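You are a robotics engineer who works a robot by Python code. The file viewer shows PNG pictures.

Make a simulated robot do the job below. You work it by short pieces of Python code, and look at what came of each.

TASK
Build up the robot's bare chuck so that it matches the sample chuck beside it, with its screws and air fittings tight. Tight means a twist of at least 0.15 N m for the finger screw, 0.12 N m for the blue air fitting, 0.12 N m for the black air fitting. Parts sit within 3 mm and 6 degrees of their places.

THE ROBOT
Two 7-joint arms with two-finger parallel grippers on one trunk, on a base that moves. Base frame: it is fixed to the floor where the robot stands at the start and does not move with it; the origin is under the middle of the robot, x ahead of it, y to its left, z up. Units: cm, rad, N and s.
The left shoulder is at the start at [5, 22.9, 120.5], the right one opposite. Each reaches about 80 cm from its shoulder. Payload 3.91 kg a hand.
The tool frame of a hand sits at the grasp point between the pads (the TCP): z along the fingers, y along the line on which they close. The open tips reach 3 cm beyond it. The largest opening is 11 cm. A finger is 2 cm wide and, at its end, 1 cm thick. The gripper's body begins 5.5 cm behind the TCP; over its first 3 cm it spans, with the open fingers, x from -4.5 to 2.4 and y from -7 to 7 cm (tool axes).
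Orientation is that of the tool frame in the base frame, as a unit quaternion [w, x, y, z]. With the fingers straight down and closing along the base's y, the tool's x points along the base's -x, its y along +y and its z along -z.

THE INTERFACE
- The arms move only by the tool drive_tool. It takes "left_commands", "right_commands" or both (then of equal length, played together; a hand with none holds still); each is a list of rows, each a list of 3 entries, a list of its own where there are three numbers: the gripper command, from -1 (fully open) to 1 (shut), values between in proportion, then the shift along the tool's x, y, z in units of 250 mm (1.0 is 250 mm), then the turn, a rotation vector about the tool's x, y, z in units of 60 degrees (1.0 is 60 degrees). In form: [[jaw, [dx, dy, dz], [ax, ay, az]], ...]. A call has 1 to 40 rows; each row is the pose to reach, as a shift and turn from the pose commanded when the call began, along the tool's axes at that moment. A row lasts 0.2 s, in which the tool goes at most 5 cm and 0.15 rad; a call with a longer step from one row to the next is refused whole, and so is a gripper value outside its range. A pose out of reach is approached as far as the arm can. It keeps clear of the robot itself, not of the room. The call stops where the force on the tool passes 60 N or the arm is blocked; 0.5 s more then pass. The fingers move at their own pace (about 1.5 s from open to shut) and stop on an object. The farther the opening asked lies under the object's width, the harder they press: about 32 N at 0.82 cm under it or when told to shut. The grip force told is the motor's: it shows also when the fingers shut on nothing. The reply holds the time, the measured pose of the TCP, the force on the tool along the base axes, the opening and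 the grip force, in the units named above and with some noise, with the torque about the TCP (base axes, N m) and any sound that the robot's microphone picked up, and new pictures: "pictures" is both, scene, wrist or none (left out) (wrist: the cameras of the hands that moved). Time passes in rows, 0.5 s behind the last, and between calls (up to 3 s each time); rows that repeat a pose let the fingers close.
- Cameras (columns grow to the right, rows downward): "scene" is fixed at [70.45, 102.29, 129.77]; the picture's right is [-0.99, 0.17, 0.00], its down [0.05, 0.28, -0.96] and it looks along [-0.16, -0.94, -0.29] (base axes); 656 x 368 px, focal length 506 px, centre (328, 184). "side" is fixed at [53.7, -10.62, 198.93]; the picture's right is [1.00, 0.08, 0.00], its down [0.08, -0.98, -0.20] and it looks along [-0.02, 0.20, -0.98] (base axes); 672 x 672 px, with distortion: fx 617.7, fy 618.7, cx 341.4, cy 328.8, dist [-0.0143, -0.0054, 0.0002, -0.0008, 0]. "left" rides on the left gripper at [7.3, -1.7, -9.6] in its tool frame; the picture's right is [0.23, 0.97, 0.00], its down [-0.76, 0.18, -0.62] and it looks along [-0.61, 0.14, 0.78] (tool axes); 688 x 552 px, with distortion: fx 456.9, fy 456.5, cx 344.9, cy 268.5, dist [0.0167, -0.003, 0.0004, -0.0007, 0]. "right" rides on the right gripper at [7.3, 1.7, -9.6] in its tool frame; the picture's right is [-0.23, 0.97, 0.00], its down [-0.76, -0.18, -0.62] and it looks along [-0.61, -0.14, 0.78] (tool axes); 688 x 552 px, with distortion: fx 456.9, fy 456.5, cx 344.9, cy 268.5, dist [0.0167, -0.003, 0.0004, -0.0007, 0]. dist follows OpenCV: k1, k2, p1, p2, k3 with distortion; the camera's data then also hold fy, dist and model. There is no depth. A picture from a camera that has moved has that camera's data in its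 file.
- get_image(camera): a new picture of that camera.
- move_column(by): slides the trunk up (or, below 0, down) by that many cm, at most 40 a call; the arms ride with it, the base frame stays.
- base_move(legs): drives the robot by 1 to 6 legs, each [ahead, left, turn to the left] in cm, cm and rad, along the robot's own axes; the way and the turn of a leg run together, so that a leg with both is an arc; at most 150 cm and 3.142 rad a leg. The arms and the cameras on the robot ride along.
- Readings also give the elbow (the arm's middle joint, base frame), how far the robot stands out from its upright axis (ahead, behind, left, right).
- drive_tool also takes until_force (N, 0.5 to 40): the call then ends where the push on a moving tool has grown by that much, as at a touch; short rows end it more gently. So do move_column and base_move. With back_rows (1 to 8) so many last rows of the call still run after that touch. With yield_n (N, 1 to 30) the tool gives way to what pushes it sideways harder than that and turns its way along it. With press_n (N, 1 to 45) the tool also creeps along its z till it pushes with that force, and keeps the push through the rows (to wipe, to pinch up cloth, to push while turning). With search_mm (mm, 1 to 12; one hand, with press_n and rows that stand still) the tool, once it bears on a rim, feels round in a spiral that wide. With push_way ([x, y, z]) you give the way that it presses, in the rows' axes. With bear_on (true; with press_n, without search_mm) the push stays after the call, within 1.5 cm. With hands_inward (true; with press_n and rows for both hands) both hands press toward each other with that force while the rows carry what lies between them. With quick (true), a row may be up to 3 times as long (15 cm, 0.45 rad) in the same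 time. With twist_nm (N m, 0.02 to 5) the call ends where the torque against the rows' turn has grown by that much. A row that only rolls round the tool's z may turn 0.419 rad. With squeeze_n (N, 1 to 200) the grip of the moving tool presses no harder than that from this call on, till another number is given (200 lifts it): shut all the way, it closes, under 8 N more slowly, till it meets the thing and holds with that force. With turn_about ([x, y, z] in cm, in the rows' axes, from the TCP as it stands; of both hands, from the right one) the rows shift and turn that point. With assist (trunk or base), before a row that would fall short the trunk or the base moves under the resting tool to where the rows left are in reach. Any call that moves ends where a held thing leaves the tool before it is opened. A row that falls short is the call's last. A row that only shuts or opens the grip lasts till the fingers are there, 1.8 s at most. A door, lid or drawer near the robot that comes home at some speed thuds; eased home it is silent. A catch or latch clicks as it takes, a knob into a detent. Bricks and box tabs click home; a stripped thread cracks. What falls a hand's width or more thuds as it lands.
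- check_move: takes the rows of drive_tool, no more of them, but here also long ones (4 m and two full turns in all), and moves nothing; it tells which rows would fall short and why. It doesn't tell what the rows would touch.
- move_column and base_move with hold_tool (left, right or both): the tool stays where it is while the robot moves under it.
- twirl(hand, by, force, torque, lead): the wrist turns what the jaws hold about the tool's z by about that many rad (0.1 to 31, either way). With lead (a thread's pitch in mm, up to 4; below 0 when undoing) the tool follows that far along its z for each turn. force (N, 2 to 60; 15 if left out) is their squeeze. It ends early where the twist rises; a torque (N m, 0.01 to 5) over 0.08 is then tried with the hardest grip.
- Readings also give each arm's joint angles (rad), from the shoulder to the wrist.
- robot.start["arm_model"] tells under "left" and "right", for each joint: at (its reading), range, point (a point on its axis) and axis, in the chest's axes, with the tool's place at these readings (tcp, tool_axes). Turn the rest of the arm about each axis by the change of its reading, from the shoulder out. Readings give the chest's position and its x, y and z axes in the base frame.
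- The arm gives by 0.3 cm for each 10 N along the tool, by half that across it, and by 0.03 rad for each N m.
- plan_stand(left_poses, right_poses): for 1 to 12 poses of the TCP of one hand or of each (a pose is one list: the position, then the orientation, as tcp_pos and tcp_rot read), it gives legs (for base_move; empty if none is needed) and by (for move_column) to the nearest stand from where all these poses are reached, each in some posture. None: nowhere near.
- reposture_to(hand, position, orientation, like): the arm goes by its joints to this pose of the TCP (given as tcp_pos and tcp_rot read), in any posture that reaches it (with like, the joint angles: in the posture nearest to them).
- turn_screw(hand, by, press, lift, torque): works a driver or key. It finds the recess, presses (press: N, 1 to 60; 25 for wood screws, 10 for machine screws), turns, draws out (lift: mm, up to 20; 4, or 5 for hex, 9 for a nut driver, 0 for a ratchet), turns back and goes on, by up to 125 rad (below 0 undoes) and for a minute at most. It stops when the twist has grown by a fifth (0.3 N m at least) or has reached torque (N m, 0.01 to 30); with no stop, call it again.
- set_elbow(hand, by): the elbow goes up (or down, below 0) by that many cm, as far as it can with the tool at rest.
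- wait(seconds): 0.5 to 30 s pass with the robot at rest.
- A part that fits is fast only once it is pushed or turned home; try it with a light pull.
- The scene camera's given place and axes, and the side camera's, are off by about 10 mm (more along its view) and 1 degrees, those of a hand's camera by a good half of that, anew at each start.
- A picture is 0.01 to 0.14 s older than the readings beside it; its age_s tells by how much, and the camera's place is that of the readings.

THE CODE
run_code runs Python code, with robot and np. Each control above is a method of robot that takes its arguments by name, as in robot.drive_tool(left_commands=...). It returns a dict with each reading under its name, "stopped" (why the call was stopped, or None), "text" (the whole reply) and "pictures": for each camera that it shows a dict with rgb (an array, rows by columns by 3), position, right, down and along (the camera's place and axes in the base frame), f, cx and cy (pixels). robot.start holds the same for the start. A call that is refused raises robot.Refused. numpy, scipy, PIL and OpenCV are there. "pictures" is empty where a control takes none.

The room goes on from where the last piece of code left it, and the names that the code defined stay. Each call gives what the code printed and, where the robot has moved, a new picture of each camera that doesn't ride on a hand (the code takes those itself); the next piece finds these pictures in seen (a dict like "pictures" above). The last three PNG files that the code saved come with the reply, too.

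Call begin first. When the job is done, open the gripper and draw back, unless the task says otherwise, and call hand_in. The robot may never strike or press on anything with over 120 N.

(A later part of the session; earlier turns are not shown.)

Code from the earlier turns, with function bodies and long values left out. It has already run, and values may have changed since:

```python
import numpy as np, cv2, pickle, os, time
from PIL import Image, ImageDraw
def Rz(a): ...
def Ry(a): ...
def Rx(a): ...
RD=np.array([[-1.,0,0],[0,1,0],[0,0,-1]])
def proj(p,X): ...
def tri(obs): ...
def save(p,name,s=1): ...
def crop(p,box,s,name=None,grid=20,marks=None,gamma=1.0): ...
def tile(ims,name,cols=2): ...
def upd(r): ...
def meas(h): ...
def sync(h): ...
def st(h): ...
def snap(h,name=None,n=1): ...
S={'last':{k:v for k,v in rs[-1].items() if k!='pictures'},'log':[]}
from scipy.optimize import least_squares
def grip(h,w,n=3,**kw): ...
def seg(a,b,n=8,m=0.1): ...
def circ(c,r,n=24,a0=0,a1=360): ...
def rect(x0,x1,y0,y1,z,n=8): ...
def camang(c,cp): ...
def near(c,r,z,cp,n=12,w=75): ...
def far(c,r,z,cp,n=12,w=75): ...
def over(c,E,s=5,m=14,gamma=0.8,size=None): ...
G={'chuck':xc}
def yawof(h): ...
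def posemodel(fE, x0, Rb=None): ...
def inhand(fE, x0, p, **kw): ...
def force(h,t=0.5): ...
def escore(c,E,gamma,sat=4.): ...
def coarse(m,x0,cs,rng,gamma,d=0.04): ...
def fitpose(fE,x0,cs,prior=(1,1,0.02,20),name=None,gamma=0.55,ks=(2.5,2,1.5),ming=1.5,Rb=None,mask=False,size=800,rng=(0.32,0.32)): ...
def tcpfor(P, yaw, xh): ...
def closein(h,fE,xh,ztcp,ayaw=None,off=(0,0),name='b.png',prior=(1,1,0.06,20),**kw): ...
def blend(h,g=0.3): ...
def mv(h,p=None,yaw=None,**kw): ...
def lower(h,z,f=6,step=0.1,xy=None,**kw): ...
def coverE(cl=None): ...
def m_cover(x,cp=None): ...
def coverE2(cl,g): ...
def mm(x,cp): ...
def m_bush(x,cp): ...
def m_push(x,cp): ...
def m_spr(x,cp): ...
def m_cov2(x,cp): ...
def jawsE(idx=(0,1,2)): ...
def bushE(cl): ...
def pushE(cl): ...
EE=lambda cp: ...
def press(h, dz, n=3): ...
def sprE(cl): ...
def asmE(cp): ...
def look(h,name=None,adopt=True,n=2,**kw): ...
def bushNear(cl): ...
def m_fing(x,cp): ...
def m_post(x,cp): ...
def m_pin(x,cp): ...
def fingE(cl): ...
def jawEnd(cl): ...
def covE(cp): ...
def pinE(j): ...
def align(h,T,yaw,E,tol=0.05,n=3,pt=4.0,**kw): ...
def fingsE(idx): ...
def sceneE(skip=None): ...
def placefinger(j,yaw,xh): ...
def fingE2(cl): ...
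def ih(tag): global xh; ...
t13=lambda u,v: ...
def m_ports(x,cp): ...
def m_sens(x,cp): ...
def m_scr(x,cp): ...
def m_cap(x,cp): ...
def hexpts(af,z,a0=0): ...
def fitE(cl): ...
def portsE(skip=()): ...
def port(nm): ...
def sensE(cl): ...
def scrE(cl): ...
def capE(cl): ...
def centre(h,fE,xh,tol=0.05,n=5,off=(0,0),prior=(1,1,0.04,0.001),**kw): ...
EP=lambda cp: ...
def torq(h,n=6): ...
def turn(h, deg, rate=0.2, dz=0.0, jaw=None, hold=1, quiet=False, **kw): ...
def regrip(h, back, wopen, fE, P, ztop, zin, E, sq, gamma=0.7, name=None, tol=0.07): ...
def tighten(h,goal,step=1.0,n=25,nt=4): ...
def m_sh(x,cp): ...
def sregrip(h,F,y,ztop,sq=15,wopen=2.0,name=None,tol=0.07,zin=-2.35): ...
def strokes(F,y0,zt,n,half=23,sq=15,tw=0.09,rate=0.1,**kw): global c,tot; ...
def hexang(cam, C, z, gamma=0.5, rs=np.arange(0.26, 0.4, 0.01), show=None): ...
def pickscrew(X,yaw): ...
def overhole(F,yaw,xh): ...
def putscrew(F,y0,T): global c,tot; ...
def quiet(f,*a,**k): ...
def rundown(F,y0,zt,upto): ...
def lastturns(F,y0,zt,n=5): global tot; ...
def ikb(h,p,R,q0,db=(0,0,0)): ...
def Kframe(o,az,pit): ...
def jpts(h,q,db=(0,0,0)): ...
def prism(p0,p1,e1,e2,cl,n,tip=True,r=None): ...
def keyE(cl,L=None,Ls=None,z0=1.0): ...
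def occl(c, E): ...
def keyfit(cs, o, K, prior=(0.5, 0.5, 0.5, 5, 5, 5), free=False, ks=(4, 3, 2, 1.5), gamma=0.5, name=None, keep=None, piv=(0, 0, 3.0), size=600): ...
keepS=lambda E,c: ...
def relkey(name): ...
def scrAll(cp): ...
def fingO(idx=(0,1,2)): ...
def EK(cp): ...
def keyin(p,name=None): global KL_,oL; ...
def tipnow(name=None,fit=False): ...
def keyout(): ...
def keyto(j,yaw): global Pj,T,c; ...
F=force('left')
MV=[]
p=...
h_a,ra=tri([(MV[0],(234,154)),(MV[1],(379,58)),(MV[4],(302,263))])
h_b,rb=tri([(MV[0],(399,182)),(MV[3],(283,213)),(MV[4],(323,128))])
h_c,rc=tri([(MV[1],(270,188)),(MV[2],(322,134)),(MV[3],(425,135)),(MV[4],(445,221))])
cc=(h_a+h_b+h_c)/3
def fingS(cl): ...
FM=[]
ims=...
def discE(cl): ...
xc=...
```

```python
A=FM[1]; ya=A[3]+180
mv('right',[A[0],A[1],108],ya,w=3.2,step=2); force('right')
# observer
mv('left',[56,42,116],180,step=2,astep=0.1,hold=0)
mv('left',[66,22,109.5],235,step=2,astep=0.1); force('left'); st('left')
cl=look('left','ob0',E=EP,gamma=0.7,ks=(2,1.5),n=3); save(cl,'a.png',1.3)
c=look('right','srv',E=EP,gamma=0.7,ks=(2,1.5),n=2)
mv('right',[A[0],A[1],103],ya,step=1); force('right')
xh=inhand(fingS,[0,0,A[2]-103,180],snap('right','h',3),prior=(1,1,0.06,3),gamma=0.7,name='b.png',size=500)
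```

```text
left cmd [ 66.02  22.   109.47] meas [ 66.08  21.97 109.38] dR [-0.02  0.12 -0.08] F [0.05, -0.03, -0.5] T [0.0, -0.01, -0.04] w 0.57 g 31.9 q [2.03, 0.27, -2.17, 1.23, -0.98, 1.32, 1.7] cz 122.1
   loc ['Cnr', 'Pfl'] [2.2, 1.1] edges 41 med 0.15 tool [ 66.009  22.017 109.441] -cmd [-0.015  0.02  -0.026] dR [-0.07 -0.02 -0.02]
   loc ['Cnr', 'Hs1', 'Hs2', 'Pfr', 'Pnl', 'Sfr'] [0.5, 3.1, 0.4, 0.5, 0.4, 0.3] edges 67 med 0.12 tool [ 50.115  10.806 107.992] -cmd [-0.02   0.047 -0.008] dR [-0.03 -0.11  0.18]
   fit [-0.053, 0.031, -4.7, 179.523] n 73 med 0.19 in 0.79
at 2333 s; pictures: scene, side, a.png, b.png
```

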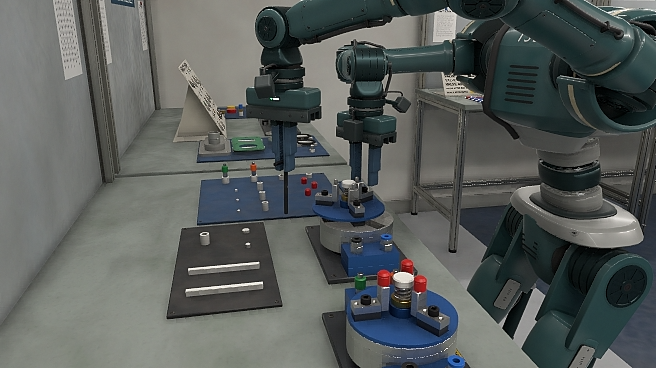

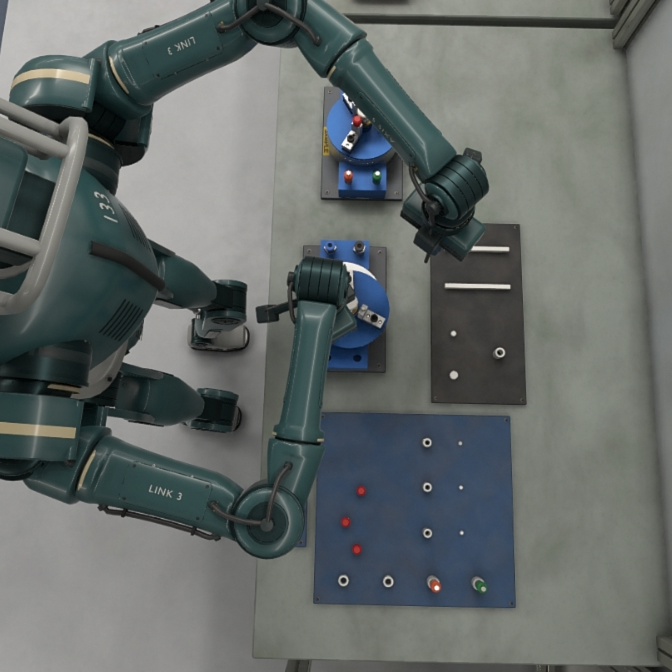

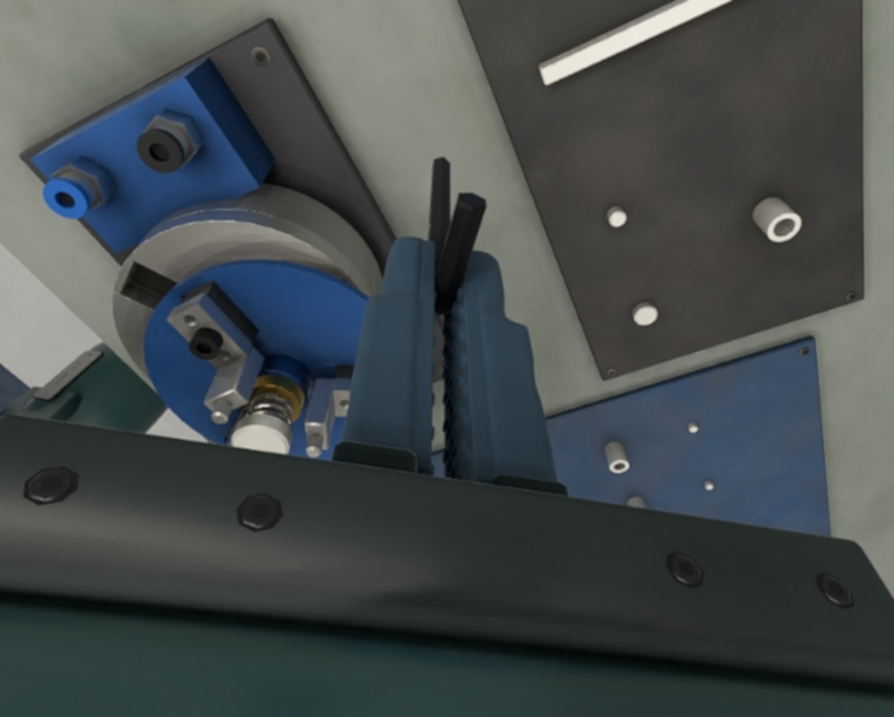

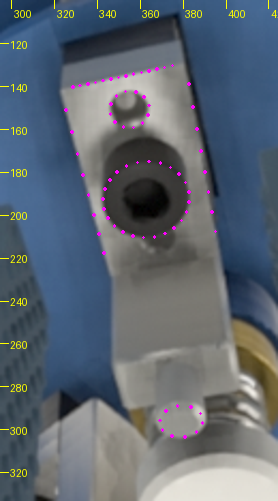

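```python
mv('left',[62,30,113],200,step=2,astep=0.1,hold=0)
mv('left',[55,28,111],180,step=2,astep=0.1); force('left')
cl=look('left','ob0',E=EP,gamma=0.7,ks=(2,1.5),n=3); save(cl,'a.png',1.3)
xh=closein('right',fingS,xh,100.45,ayaw=180,prior=(1,1,0.06,3),gamma=0.7,size=500)
xh=centre('right',fingS,xh,prior=(1,1,0.04,3),gamma=0.7,n=2)
grip('right',0,3,squeeze_n=200); force('right'); st('right')
p=snap('right','h',3); xA=inhand(fingS,[0,0,xh[2],180],p,prior=(1,1,0.04,3),gamma=0.7,rng=(0.12,0.12)); save(p,'b.png')
```

```text
loc ['Snr'] [0.9] edges 36 med 0.16 tool [ 54.917  28.066 110.842] -cmd [-0.047  0.066 -0.107] dR [ 0.02 -0.    0.05]
   fit [0.074, -0.033, -2.145, 180.403] n 71 med 0.2 in 0.86
right cmd [ 50.07  10.77 100.45] meas [ 49.85  10.68 100.38] dR [ 0.03 -0.11  0.09] F [0.09, 0.01, 0.05] T [-0.01, -0.01, 0.01] w 3.24 g 0.1 q [1.45, 0.3, -1.53, 1.8, -1.68, 1.6, -2.24] cz 122.06
   fit [0.007, 0.033, -2.148, 180.311] n 71 med 0.18 in 0.85
right cmd [ 50.13  10.78 100.45] meas [ 50.1   10.73 100.42] dR [ 0.03 -0.11 -0.42] F [0.11, -0.14, 0.37] T [0.01, 0.0, 0.03] w 1.73 g 32.2 q [1.45, 0.3, -1.53, 1.79, -1.68, 1.6, -2.24] cz 122.06
   fit [0.017, 0.013, -2.162, 180.42] n 70 med 0.23 in 0.77
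at 2345 s; pictures: scene, side, a.png, b.png
```

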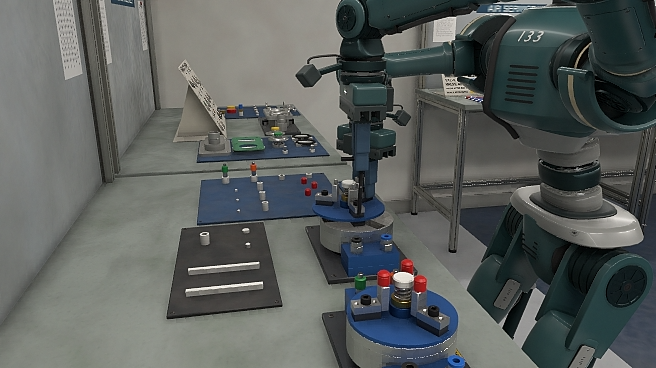

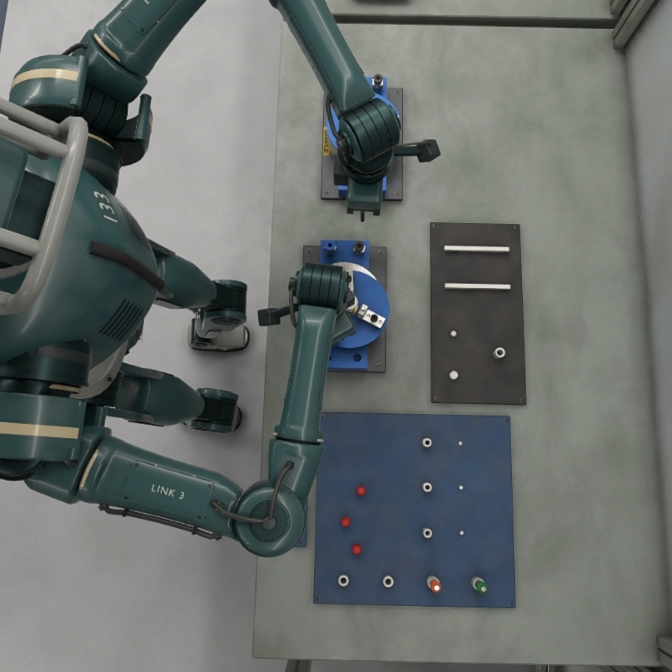

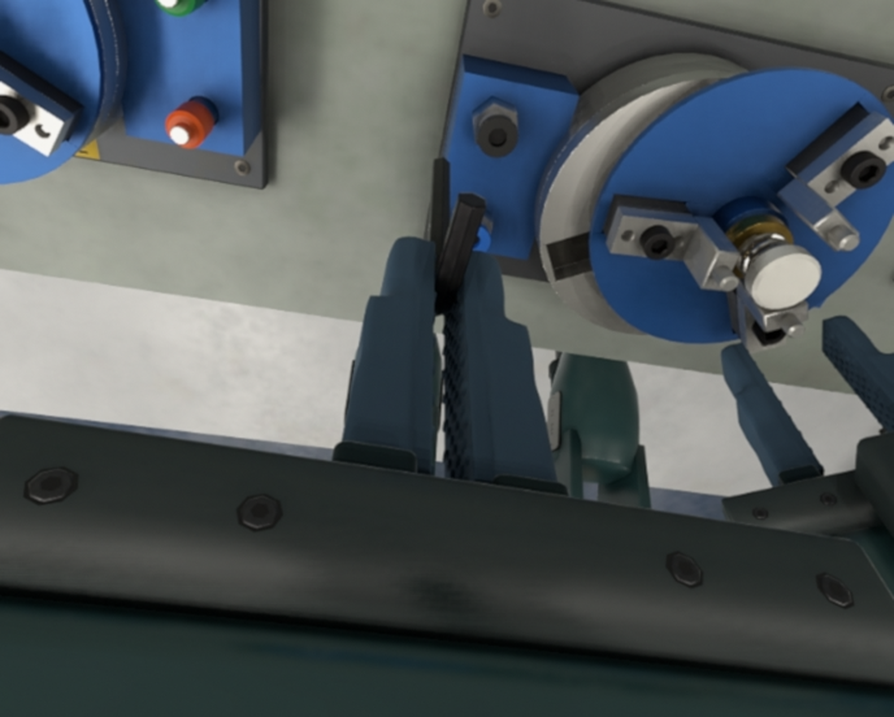

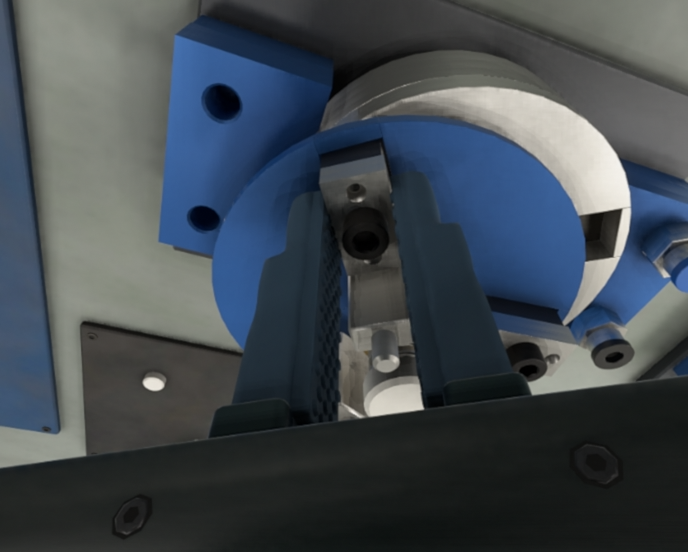

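```python
GOAL={'A':np.array([50.545,11.29,97.07,243.34]),'B':np.array([57.22,15.65,97.08,2.55]),'C':np.array([50.10,19.30,97.06,122.8]),'cov':np.array([52.63,15.41,95.22])}
EST={'B':FM[0].copy(),'C':FM[2].copy(),'cov':xc.copy()}
def bodyE(cp): return near((52.623,15.428),6.788,94.74,cp,24,50)
def discN(cl): return near((0,0),6.8,0,cl,40,70)
def discF(cl): return np.vstack([circ((0,0,0),6.8,72)])
def observe(pred=None,name='a.png',tilt=0.3,zs=0.02,rng=(0.3,0.3)):
    cl=look('left','ob',E=EP,gamma=0.7,ks=(2,1.5),n=4,adopt=False,verbose=False)
    cr=look('right','srv',E=EP,gamma=0.7,ks=(2,1.5),n=2,adopt=False,verbose=False); tp,tR=cr['tool']
    Ap=tp+tR@RD@xA[:3]; Aa=np.degrees(np.arctan2(-tR[0,1],tR[1,1]))+xA[3]
    EST['A']=np.r_[Ap,Aa]; M=[]
    for k in('B','C'):
        x0=(pred or EST)[k].copy()
        EST[k],_=quiet(fitpose,fingS,x0,[cl],prior=(0.5,0.5,zs,4,tilt,tilt),gamma=0.7,ks=(3,2,1.5),rng=rng,mask=True); M.append(posemodel(fingS,EST[k])(EST[k],cl['position']))
    x0=(pred or EST)['cov'].copy()
    EST['cov'],_=quiet(fitpose,discF,x0,[cl,cr],prior=(0.5,0.5,zs,0.001,tilt,tilt),gamma=0.8,ks=(5,3,2,1.5),rng=None,mask=True); M.append(posemodel(discF,EST['cov'])(EST['cov'],cl['position']))
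    for k in('A','B','C','cov'):
        e=EST[k].copy(); e[:len(GOAL[k])]-=GOAL[k]
        if k!='cov': e[3]=(e[3]+180)%360-180
        print('  ',k,'off goal',e.round(2))
    crop(cl,(400,30,688,290),3.2,name,gamma=0.7,marks=proj(cl,np.vstack(M)[:,:3])); return cl,cr
def slideA(P,ang,z=None,f=9,step=0.06,astep=0.02):
    yw=ang-xA[3]; T=tcpfor([P[0],P[1],0],yw,[xA[0],xA[1],0]); T[2]=S['right']['p'][2] if z is None else z
    a0=yawof('right'); p0=S['right']['p'].copy()
    r=mv('right',T,yw,step=step,astep=astep,until_force=f,chk=False); F=force('right')
    snd=[l for l in r['text'].split('\n') if 'sound' in l or 'heard' in l or 'thud' in l or 'click' in l]
    print('   slide',meas('right')[0],round(yawof('right'),1),'F',F,'T',S['last']['right_wrist_torque'],snd)
    Rr=Rz(yawof('right')-a0); pred={}
    for k in('B','C','cov'):
        x=EST[k].copy(); x[:2]=(S['right']['p']+Rr@(np.r_[x[:2],0]-np.r_[p0[:2],0]))[:2]
        if k!='cov': x[3]+=yawof('right')-a0
        pred[k]=x
    return r,pred
cl,cr=observe(rng=(0.12,0.12)); print('vs multi-view',(EST['B']-FM[0]).round(2),(EST['C']-FM[2]).round(2),(EST['cov']-xc).round(2),(EST['A']-FM[1][:4]).round(2))
S['right']['p']=0.5*(S['right']['p']+cr['tool'][0])
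A0=EST['A'].copy(); t=0.6; tg=A0+t*(GOAL['A']-A0)
r,pred=slideA(tg,tg[3]); cl,cr=observe(pred,'b.png',rng=(0.5,0.5))
```

```text
A off goal [ -0.38  -0.52   1.17 -28.95]
   B off goal [  0.8   -3.98   1.17 -27.04  -0.76  -0.38]
   C off goal [  3.09  -1.15   1.22 -26.8   -0.43  -0.62]
   cov off goal [ 1.19 -1.85  1.16  0.    0.02 -0.04]
vs multi-view [-0.01  0.04  0.   -0.03  0.    0.04] [ 0.02  0.05  0.   -0.12  0.01  0.01] [0.02 0.01 0.01 0.   0.1  0.09] [  0.03   0.01  -0.01 359.71]
   slide [ 50.27  11.02 100.38] 51.3 F [ 2.79 -0.4   0.51] T [-0.02, -0.04, -0.08] []
   A off goal [ -0.11  -0.23   1.17 -11.94]
   B off goal [  0.88  -2.03   1.17 -13.28  -0.72  -0.4 ]
   C off goal [ 1.52 -0.34  1.22 -4.32 -0.45 -0.67]
   cov off goal [ 0.52 -0.76  1.16  0.    0.02  0.02]
at 2350 s; pictures: scene, side, a.png, b.png
```

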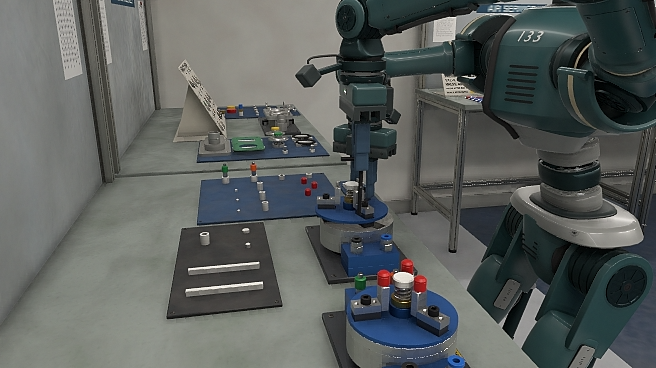

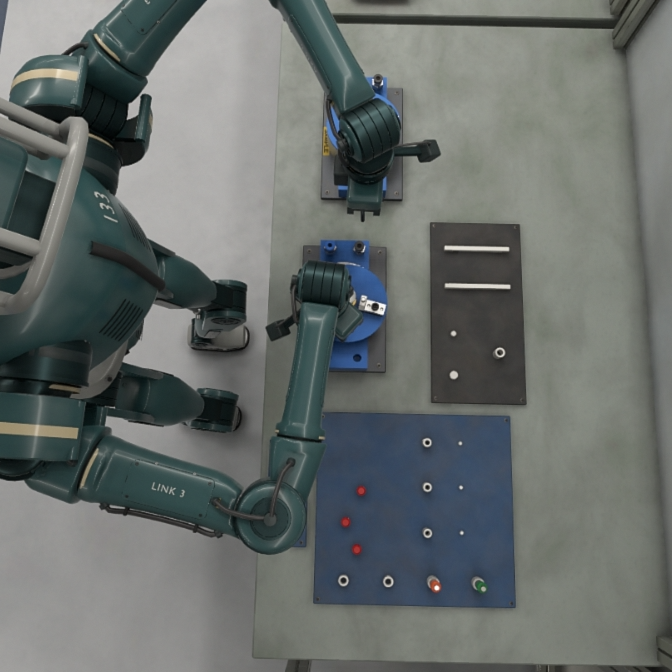

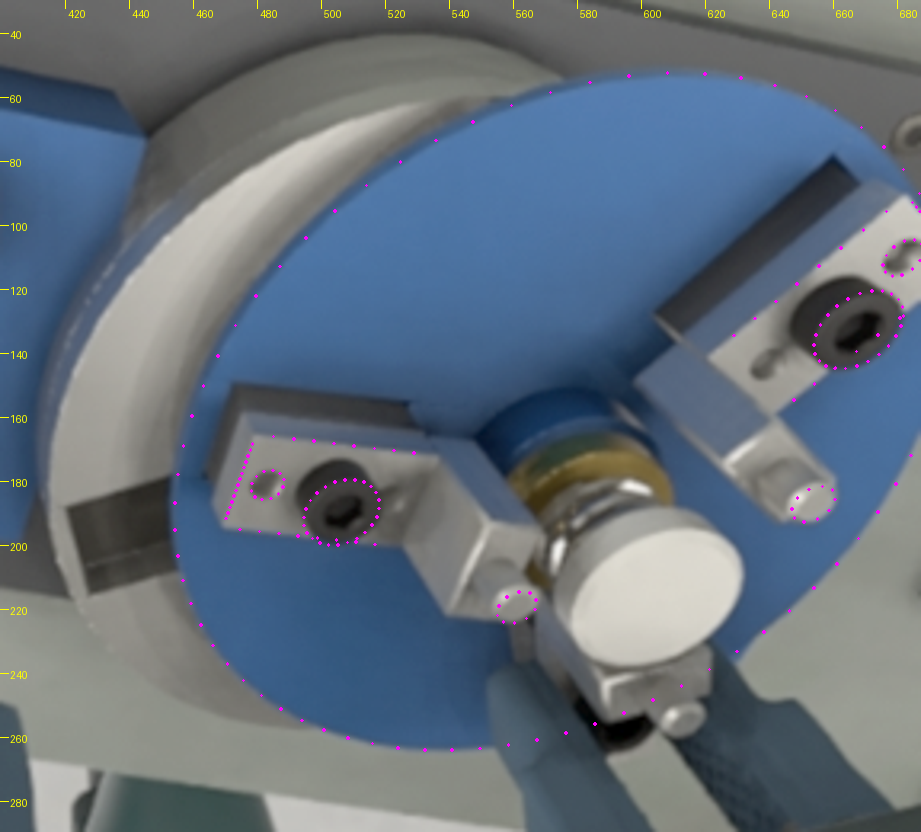

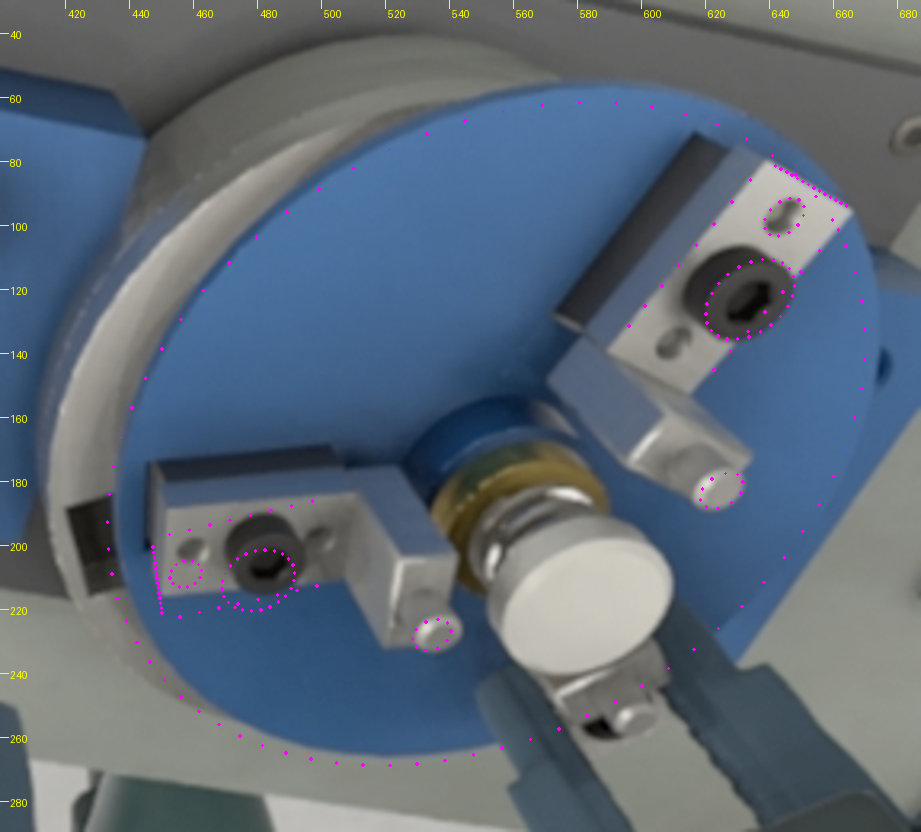

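```python
def fitfing(cl,x0,zs,tilt,rng=0.5,da=(-4,-2,0,2,4)):
    best=None
    for a in da:
        x=x0.copy(); x[3]+=a; m=posemodel(fingS,x); xs=coarse(m,x,[cl],(rng,rng),0.7,d=0.06); s=escore(cl,m(xs,cl['position']),0.7)
        if best is None or s>best[0]: best=(s,xs)
    x,_=quiet(fitpose,fingS,best[1],[cl],prior=(0.5,0.5,zs,4,tilt,tilt),gamma=0.7,ks=(2.5,2,1.5),rng=None,mask=True); return x
def pushT(cl): return circ((0,0,0),1.31,32)
def observe(pred=None,name='a.png',tilt=0.3,zs=0.02,rng=0.4,cams=None):
    if cams is None:
        cl=look('left','ob',E=EP,gamma=0.7,ks=(2,1.5),n=4,adopt=False,verbose=False)
        cr=look('right','srv',E=EP,gamma=0.7,ks=(2,1.5),n=2,adopt=False,verbose=False)
    else: cl,cr=cams
    tp,tR=cr['tool']; Ap=tp+tR@RD@xA[:3]; Aa=np.degrees(np.arctan2(-tR[0,1],tR[1,1]))+xA[3]
    EST['A']=np.r_[Ap,Aa]; M=[]; pred=pred or EST
    for k in('B','C'):
        EST[k]=fitfing(cl,pred[k].copy(),zs,tilt,rng); M.append(posemodel(fingS,EST[k])(EST[k],cl['position']))
    x0=pred['cov'].copy(); x0[:2]=(EST['A'][:2]+EST['B'][:2]+EST['C'][:2])/3
    EST['cov'],_=quiet(fitpose,discF,x0,[cl,cr],prior=(0.5,0.5,zs,0.001,tilt,tilt),gamma=0.8,ks=(3,2,1.5),rng=None,mask=True); M.append(posemodel(discF,EST['cov'])(EST['cov'],cl['position']))
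    for k in('A','B','C','cov'):
        e=EST[k].copy(); e[:len(GOAL[k])]-=GOAL[k]
        if k!='cov': e[3]=(e[3]+180)%360-180
        print('  ',k,'off goal',e.round(2))
    crop(cl,(400,30,688,290),3.2,name,gamma=0.7,marks=proj(cl,np.vstack(M)[:,:3])); return cl,cr
cl,cr=observe(pred,'a.png',rng=0.7,cams=(cl,cr))
```

```text
A off goal [ -0.11  -0.23   1.17 -11.94]
   B off goal [  0.88  -2.03   1.17 -13.49  -0.71  -0.39]
   C off goal [  1.78  -0.18   1.22 -13.38  -0.38  -0.63]
   cov off goal [ 0.8  -0.84  1.18  0.   -0.03 -0.05]
at 2350 s; pictures: a.png
```

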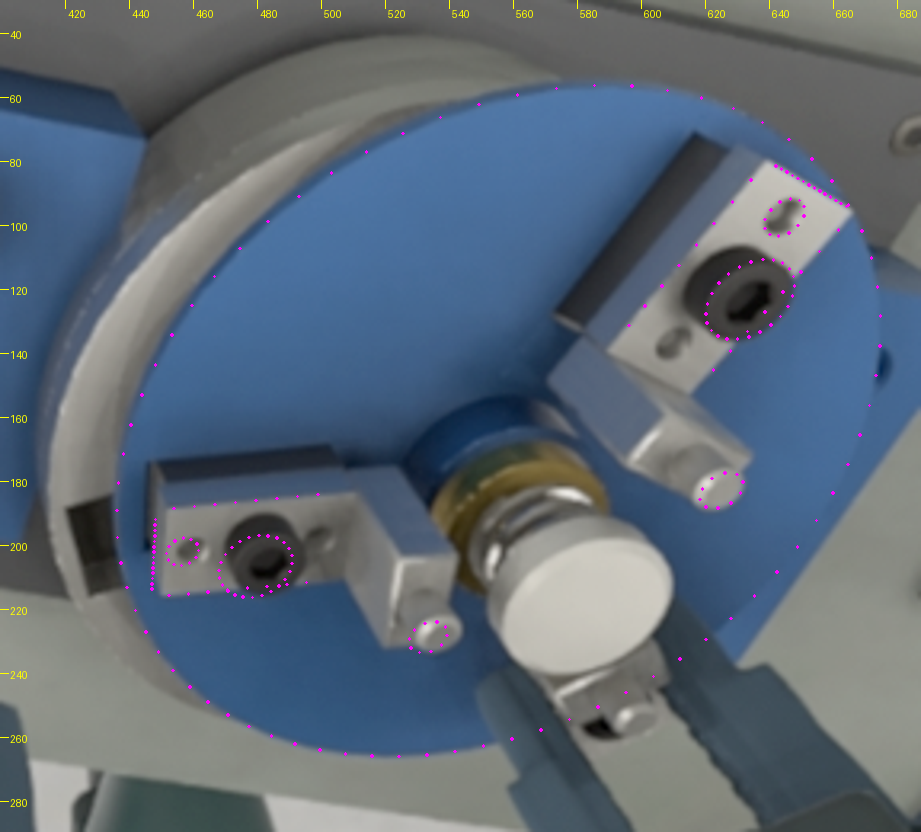

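```python
def fingS(cl): return np.vstack([seg((1.64,-.91,0),(1.64,.91,0),6),seg((-1.5,-.91,0),(1.64,-.91,0),8),seg((-1.5,.91,0),(1.64,.91,0),8),circ((1.125,0,0),0.285,14),circ((0,0,0.72),0.635,24),circ((-2.13,0,3.28),0.3,14),rect(-2.63,-1.65,-.9,.9,2.28,5)])
cl,cr=observe(None,'a.png',rng=0.3,cams=(cl,cr))
def need(keys=('B','C'),w=1.0):
    # rigid motion about A that brings these jaws onto their pockets
    P=[];Q=[]
    for k in keys:
        for s in(-2.0,1.5):
            P.append(EST[k][:2]+s*Rz(EST[k][3])[:2,0]); Q.append(GOAL[k][:2]+s*Rz(GOAL[k][3])[:2,0])
    P=np.array(P);Q=np.array(Q); a=EST['A'][:2]
    f=lambda x:((P-a)@Rz(x[2])[:2,:2].T+a+x[:2]-Q).ravel()
    s=least_squares(f,np.zeros(3)); print('   need',s.x.round(2),'res',s.fun.round(2),'-> A off goal',(EST['A'][:2]+s.x[:2]-GOAL['A'][:2]).round(2),round((EST['A'][3]+s.x[2]-GOAL['A'][3]+180)%360-180,1)); return s.x
def stepA(d,**kw):
    S['right']['p'][:2]=0.5*(S['right']['p'][:2]+cr['tool'][0][:2])
    cur=S['right']['p']+Rz(yawof('right'))@xA[:3]
    return slideA(cur[:2]+d[:2],yawof('right')+xA[3]+d[2],**kw)
d=need(); r,pred=stepA(d*0.66); cl,cr=observe(pred,'b.png'); d=need()
```

```text
A off goal [ -0.11  -0.23   1.17 -11.94]
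   B off goal [  0.88  -2.02   1.18 -13.78  -0.68  -0.41]
   C off goal [  1.85  -0.37   1.22 -13.16  -0.34  -0.62]
   cov off goal [ 0.8  -0.84  1.18  0.   -0.05 -0.06]
   need [-0.01  0.26 13.6 ] res [ 0.05 -0.02  0.05 -0.03 -0.04  0.03 -0.06  0.02] -> A off goal [-0.12  0.03] 1.7
   slide [ 50.49  11.11 100.43] 60.3 F [ 2.31 -0.62  2.49] T [-0.04, -0.09, -0.1] []
   A off goal [-0.08 -0.12  1.18 -3.  ]
   B off goal [ 0.43 -0.8   1.18 -5.11 -0.66 -0.41]
   C off goal [ 0.67 -0.15  1.22 -4.49 -0.31 -0.63]
   cov off goal [ 0.27 -0.32  1.19  0.    0.03 -0.05]
   need [-0.04  0.18  4.86] res [ 0.04 -0.02  0.05 -0.03 -0.04  0.03 -0.05  0.02] -> A off goal [-0.12  0.05] 1.9
at 2353 s; pictures: scene, side, a.png, b.png
```

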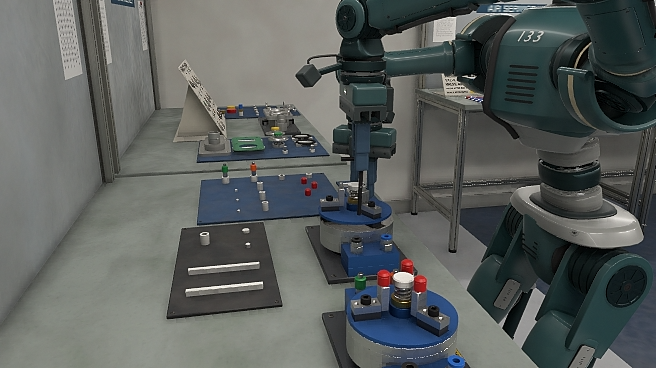

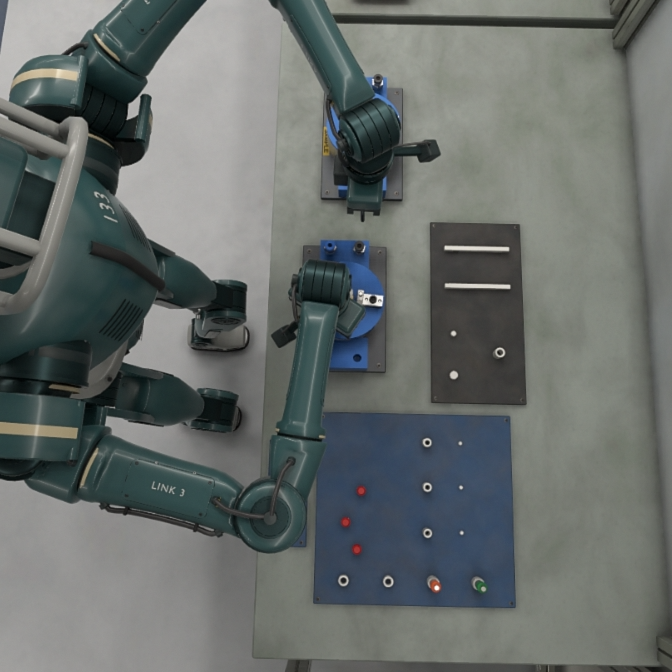

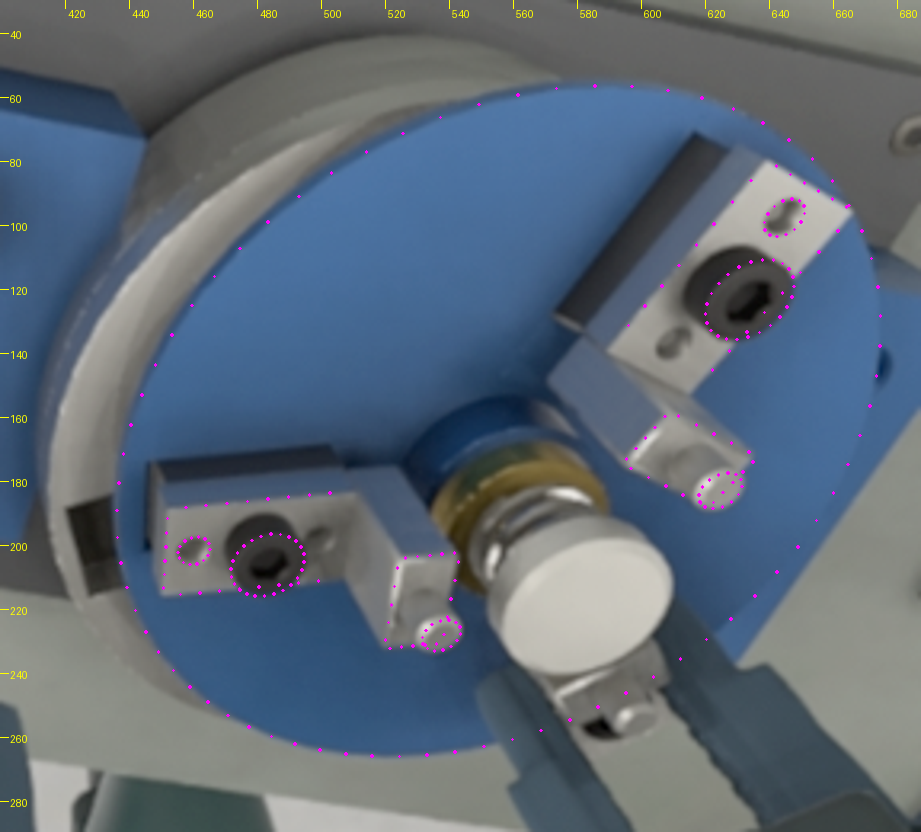

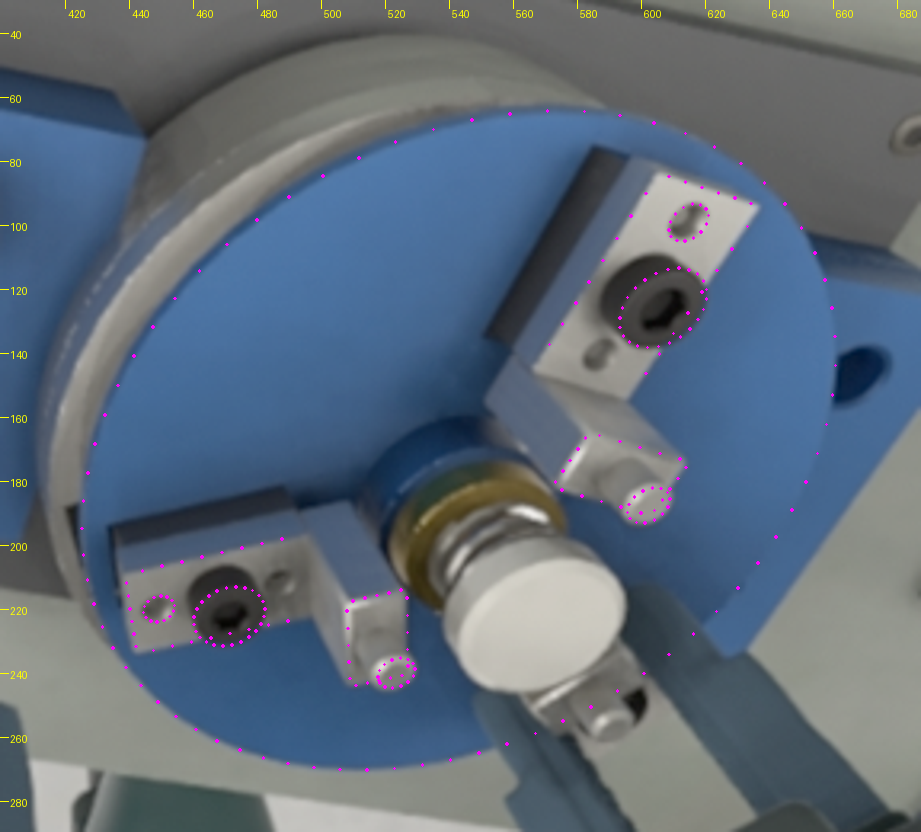

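```python
r,pred=stepA(d*0.5,z=S['right']['p'][2]+0.14); cl,cr=observe(pred,'a.png',tilt=2,zs=0.15); d=need()
if EST['B'][2]>98.0 and EST['C'][2]>98.0:
    r,pred=stepA(d*0.6,astep=0.008); cl,cr=observe(pred,'b.png',tilt=2,zs=0.15); d=need()
```

```text
slide [ 50.48  11.26 100.47] 62.7 F [-0.2  -0.28 -0.65] T [-0.05, -0.04, -0.07] []
   A off goal [-0.09  0.04  1.18 -0.6 ]
   B off goal [ 0.26 -0.34  1.22 -3.01 -0.6  -0.27]
   C off goal [ 0.34  0.01  1.24 -2.15  0.29  0.33]
   cov off goal [ 0.09 -0.07  1.22  0.    0.16 -0.17]
   need [-0.03  0.02  2.51] res [ 0.04 -0.    0.04 -0.04 -0.03  0.03 -0.05  0.01] -> A off goal [-0.12  0.05] 1.9
   slide [ 50.42  11.26 100.6 ] 64.3 F [-0.34  0.13 -1.82] T [-0.06, 0.03, 0.0] []
   A off goal [-0.12  0.05  1.28  0.98]
   B off goal [ 0.09  0.16  1.22 -4.61 -1.44 -0.89]
   C off goal [0.15 0.29 1.2  2.03 0.96 0.51]
   cov off goal [-0.1   0.1   1.27  0.   -0.62  0.3 ]
   need [-0.01 -0.3   1.09] res [-0.    0.11  0.   -0.1   0.08  0.05 -0.08 -0.06] -> A off goal [-0.13 -0.25] 2.1
at 2359 s; pictures: scene, side, a.png, b.png
```

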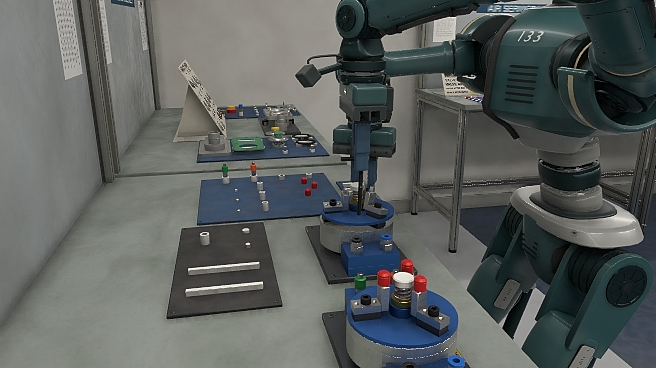

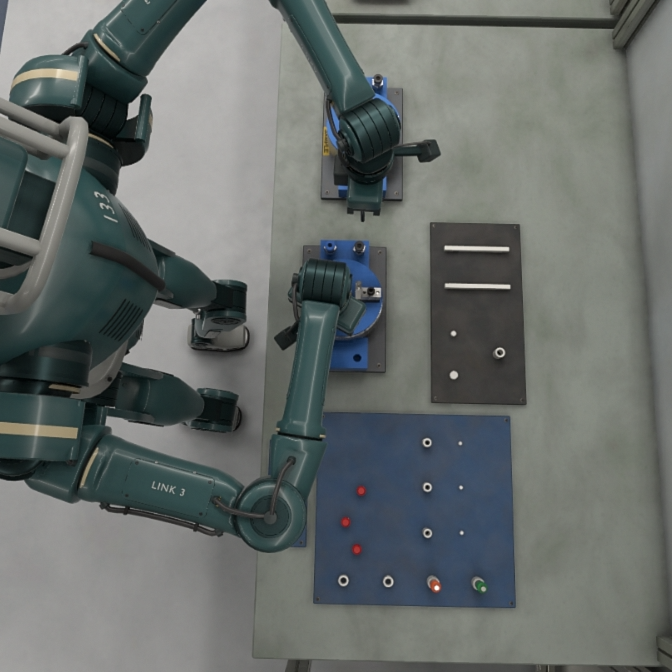

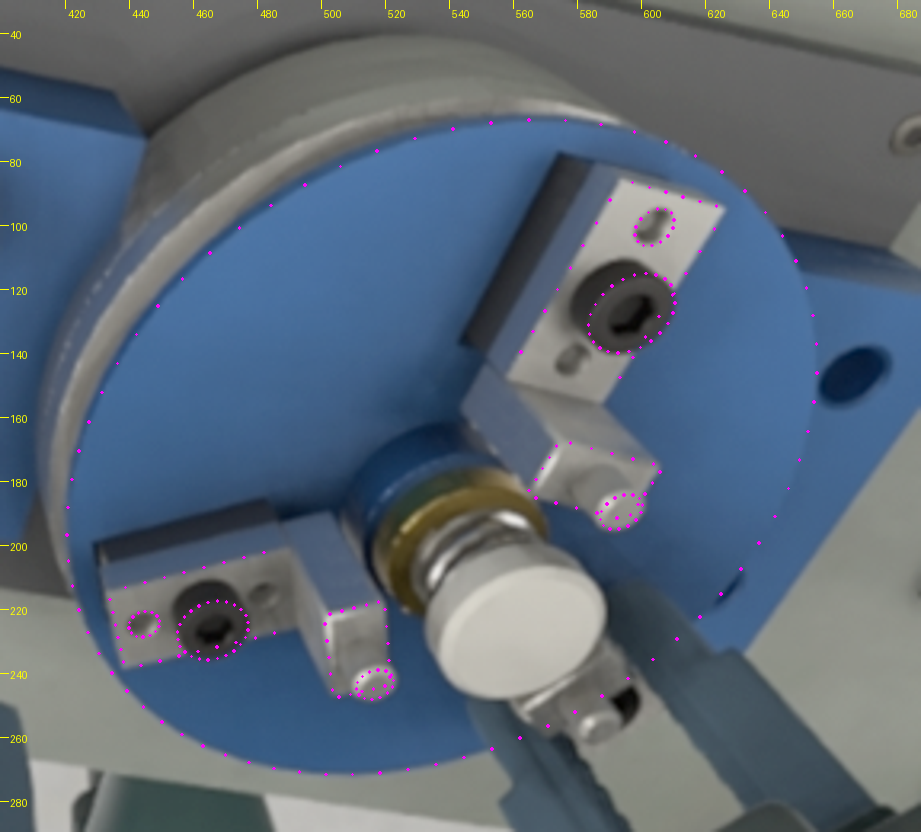

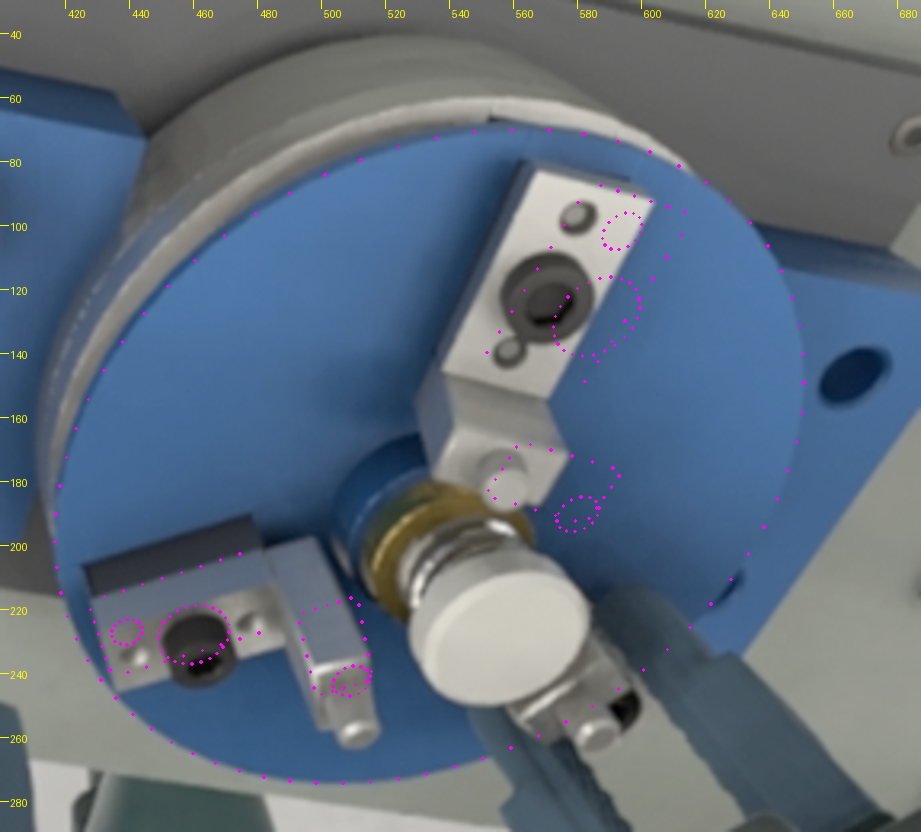

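```python
def rollpose(k,roll,dy,dz=0,dx=0):
    g=GOAL[k]; R0=Rz(g[3]); 
    # turn about the trailing bottom edge of the foot
    piv=np.array([0,-1.1,-3.51]); Rr=Rx(roll); p=piv+np.array([dx,dy,1.17+dz])-Rr@piv
    return np.r_[g[:3]+R0@p,g[3],roll,0]
def fittilt(cs,k,rolls=range(-24,5,3),dzs=(0,),show=True):
    best=None
    for roll in rolls:
      for dz in dzs:
        x=rollpose(k,roll,-0.1,dz); m=posemodel(fingS,x); xs=coarse(m,x,cs,(0.35,0.35),0.7,d=0.05); s=sum(escore(c,m(xs,c['position']),0.7) for c in cs)
        if best is None or s>best[0]: best=(s,xs)
    x,_=quiet(fitpose,fingS,best[1],cs,prior=(0.3,0.3,0.1,3,4,3),gamma=0.7,ks=(2.5,2,1.5),rng=None,mask=True)
    R=Rz(x[3])@Rx(x[4])@Ry(x[5]); g=GOAL[k]
    cn=np.array([[a,b,-3.51] for a in(-2.35,1.75) for b in(-1.1,1.1)])@R.T+x[:3]; loc=(cn-[g[0],g[1],94.74])@Rz(g[3])
    if show: print(k,'score %.1f'%best[0],'off',(x[:3]-g[:3]).round(2),'yaw %.1f roll %.1f pitch %.1f'%(x[3]-g[3],x[4],x[5]),'\n  foot corners (in-trail,in-lead,out-trail,out-lead)',loc.round(2).tolist())
    return x
M=[]
for k in'BC':
    EST[k]=fittilt([cl],k); M.append(posemodel(fingS,EST[k])(EST[k],cl['position']))
crop(cl,(400,30,688,290),3.2,'a.png',gamma=0.7,marks=proj(cl,np.vstack(M)[:,:3]))
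save(cr,'b.png',1.4); s=snap('scene',n=4); crop(s,(295,170,415,260),7,'c.png',gamma=0.7)
```

```text
B score 75.8 off [0.02 0.55 0.79] yaw 1.2 roll -14.5 pitch -1.5 
  foot corners (in-trail,in-lead,out-trail,out-lead) [[-2.17, -1.46, -0.06], [-2.21, 0.67, -0.6], [1.93, -1.34, 0.05], [1.88, 0.79, -0.5]]
C score 61.2 off [-0.48 -0.17  0.97] yaw 0.8 roll -10.6 pitch 0.4 
  foot corners (in-trail,in-lead,out-trail,out-lead) [[-2.23, -1.26, 0.05], [-2.26, 0.9, -0.35], [1.87, -1.21, 0.03], [1.84, 0.95, -0.38]]
at 2359 s; pictures: a.png, b.png, c.png
```

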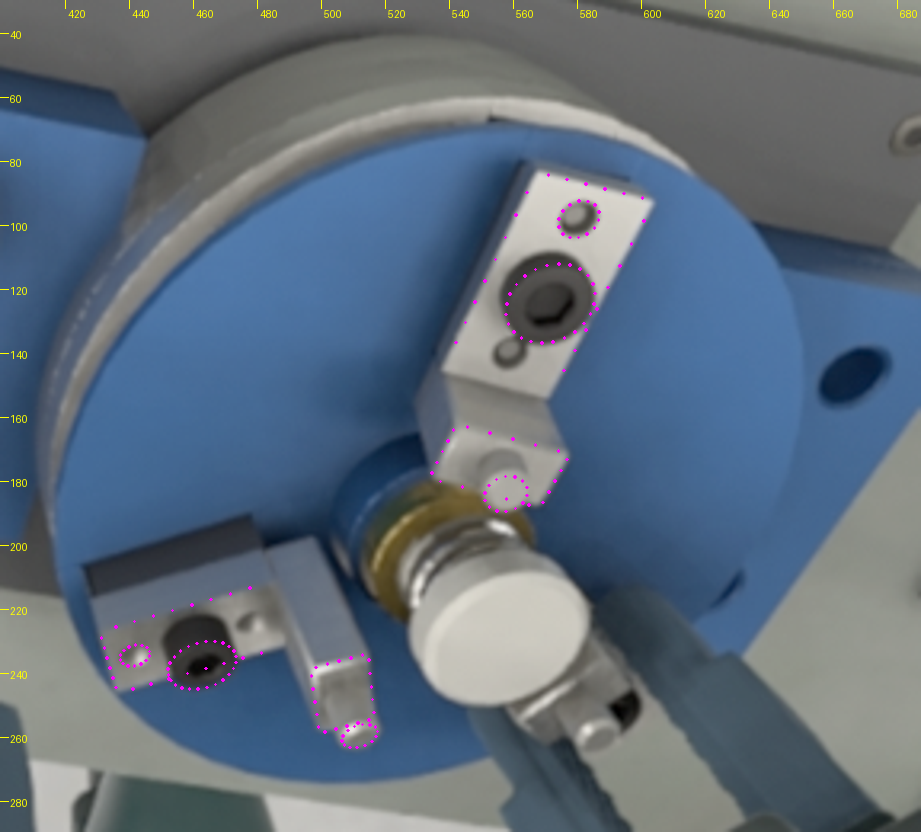

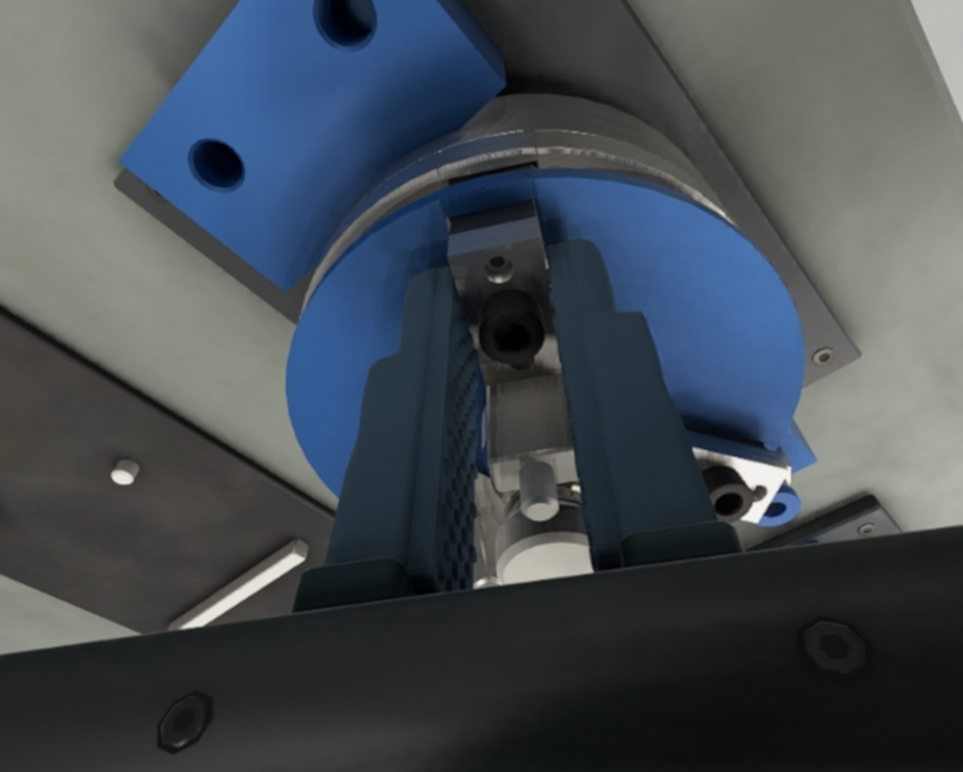

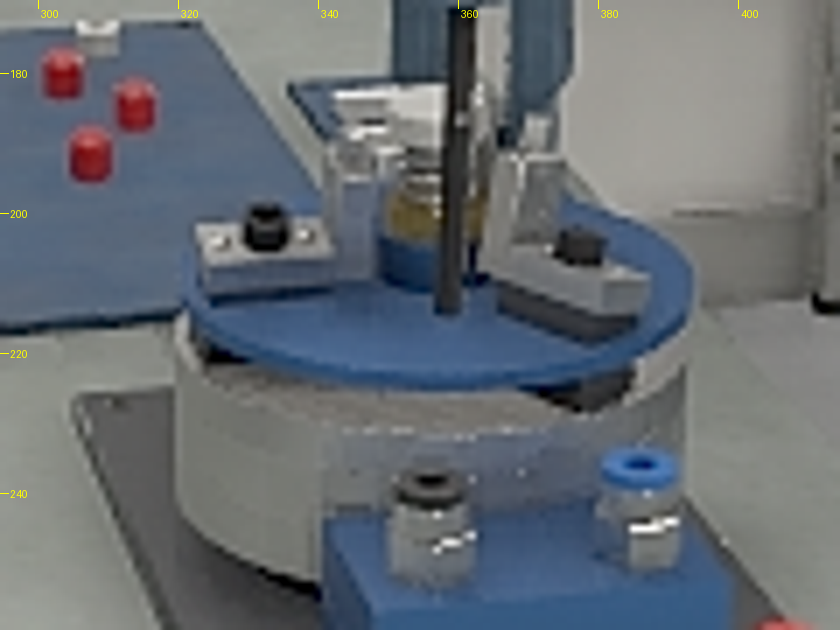

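```python
def obs2(name='a.png',dzs=(0,-0.4,-0.8,-1.17)):
    global cl,cr
    cl=look('left','ob',E=EP,gamma=0.7,ks=(2,1.5),n=4,adopt=False,verbose=False)
    cr=look('right','srv',E=EP,gamma=0.7,ks=(2,1.5),n=2,adopt=False,verbose=False)
    tp,tR=cr['tool']; EST['A']=np.r_[tp+tR@RD@xA[:3],np.degrees(np.arctan2(-tR[0,1],tR[1,1]))+xA[3]]
    e=EST['A']-GOAL['A']; print('A off (radial,tangential,z)',(e[:3]@Rz(GOAL['A'][3])).round(2),'yaw %.1f'%((e[3]+180)%360-180)); M=[]
    for k in'BC':
        EST[k]=fittilt([cl],k,rolls=range(-20,5,4),dzs=dzs); M.append(posemodel(fingS,EST[k])(EST[k],cl['position']))
    crop(cl,(400,30,688,290),2.6,name,gamma=0.7,marks=proj(cl,np.vstack(M)[:,:3]))
def spin(deg,f=6,dxy=(0,0)):
    a=EST['A'][:2]-GOAL['cov'][:2]; d=np.r_[Rz(deg)[:2,:2]@a-a+dxy,deg]
    return stepA(d,f=f,step=0.03,astep=0.006)
spin(1.2); obs2('a.png')
```

```text
slide [ 50.44  11.26 100.61] 65.5 F [ 1.79 -0.55 -0.39] T [0.0, -0.03, -0.01] []
A off (radial,tangential,z) [ 0.01 -0.09  1.29] yaw 2.4
B score 74.9 off [0.01 0.57 0.78] yaw 1.4 roll -14.9 pitch -1.6 
  foot corners (in-trail,in-lead,out-trail,out-lead) [[-2.17, -1.47, -0.05], [-2.22, 0.65, -0.62], [1.93, -1.34, 0.06], [1.88, 0.78, -0.51]]
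C score 61.6 off [-0.47 -0.15  0.99] yaw 0.7 roll -10.3 pitch 0.4 
  foot corners (in-trail,in-lead,out-trail,out-lead) [[-2.22, -1.25, 0.07], [-2.25, 0.91, -0.33], [1.88, -1.21, 0.04], [1.85, 0.96, -0.36]]
at 2361 s; pictures: scene, side, a.png
```

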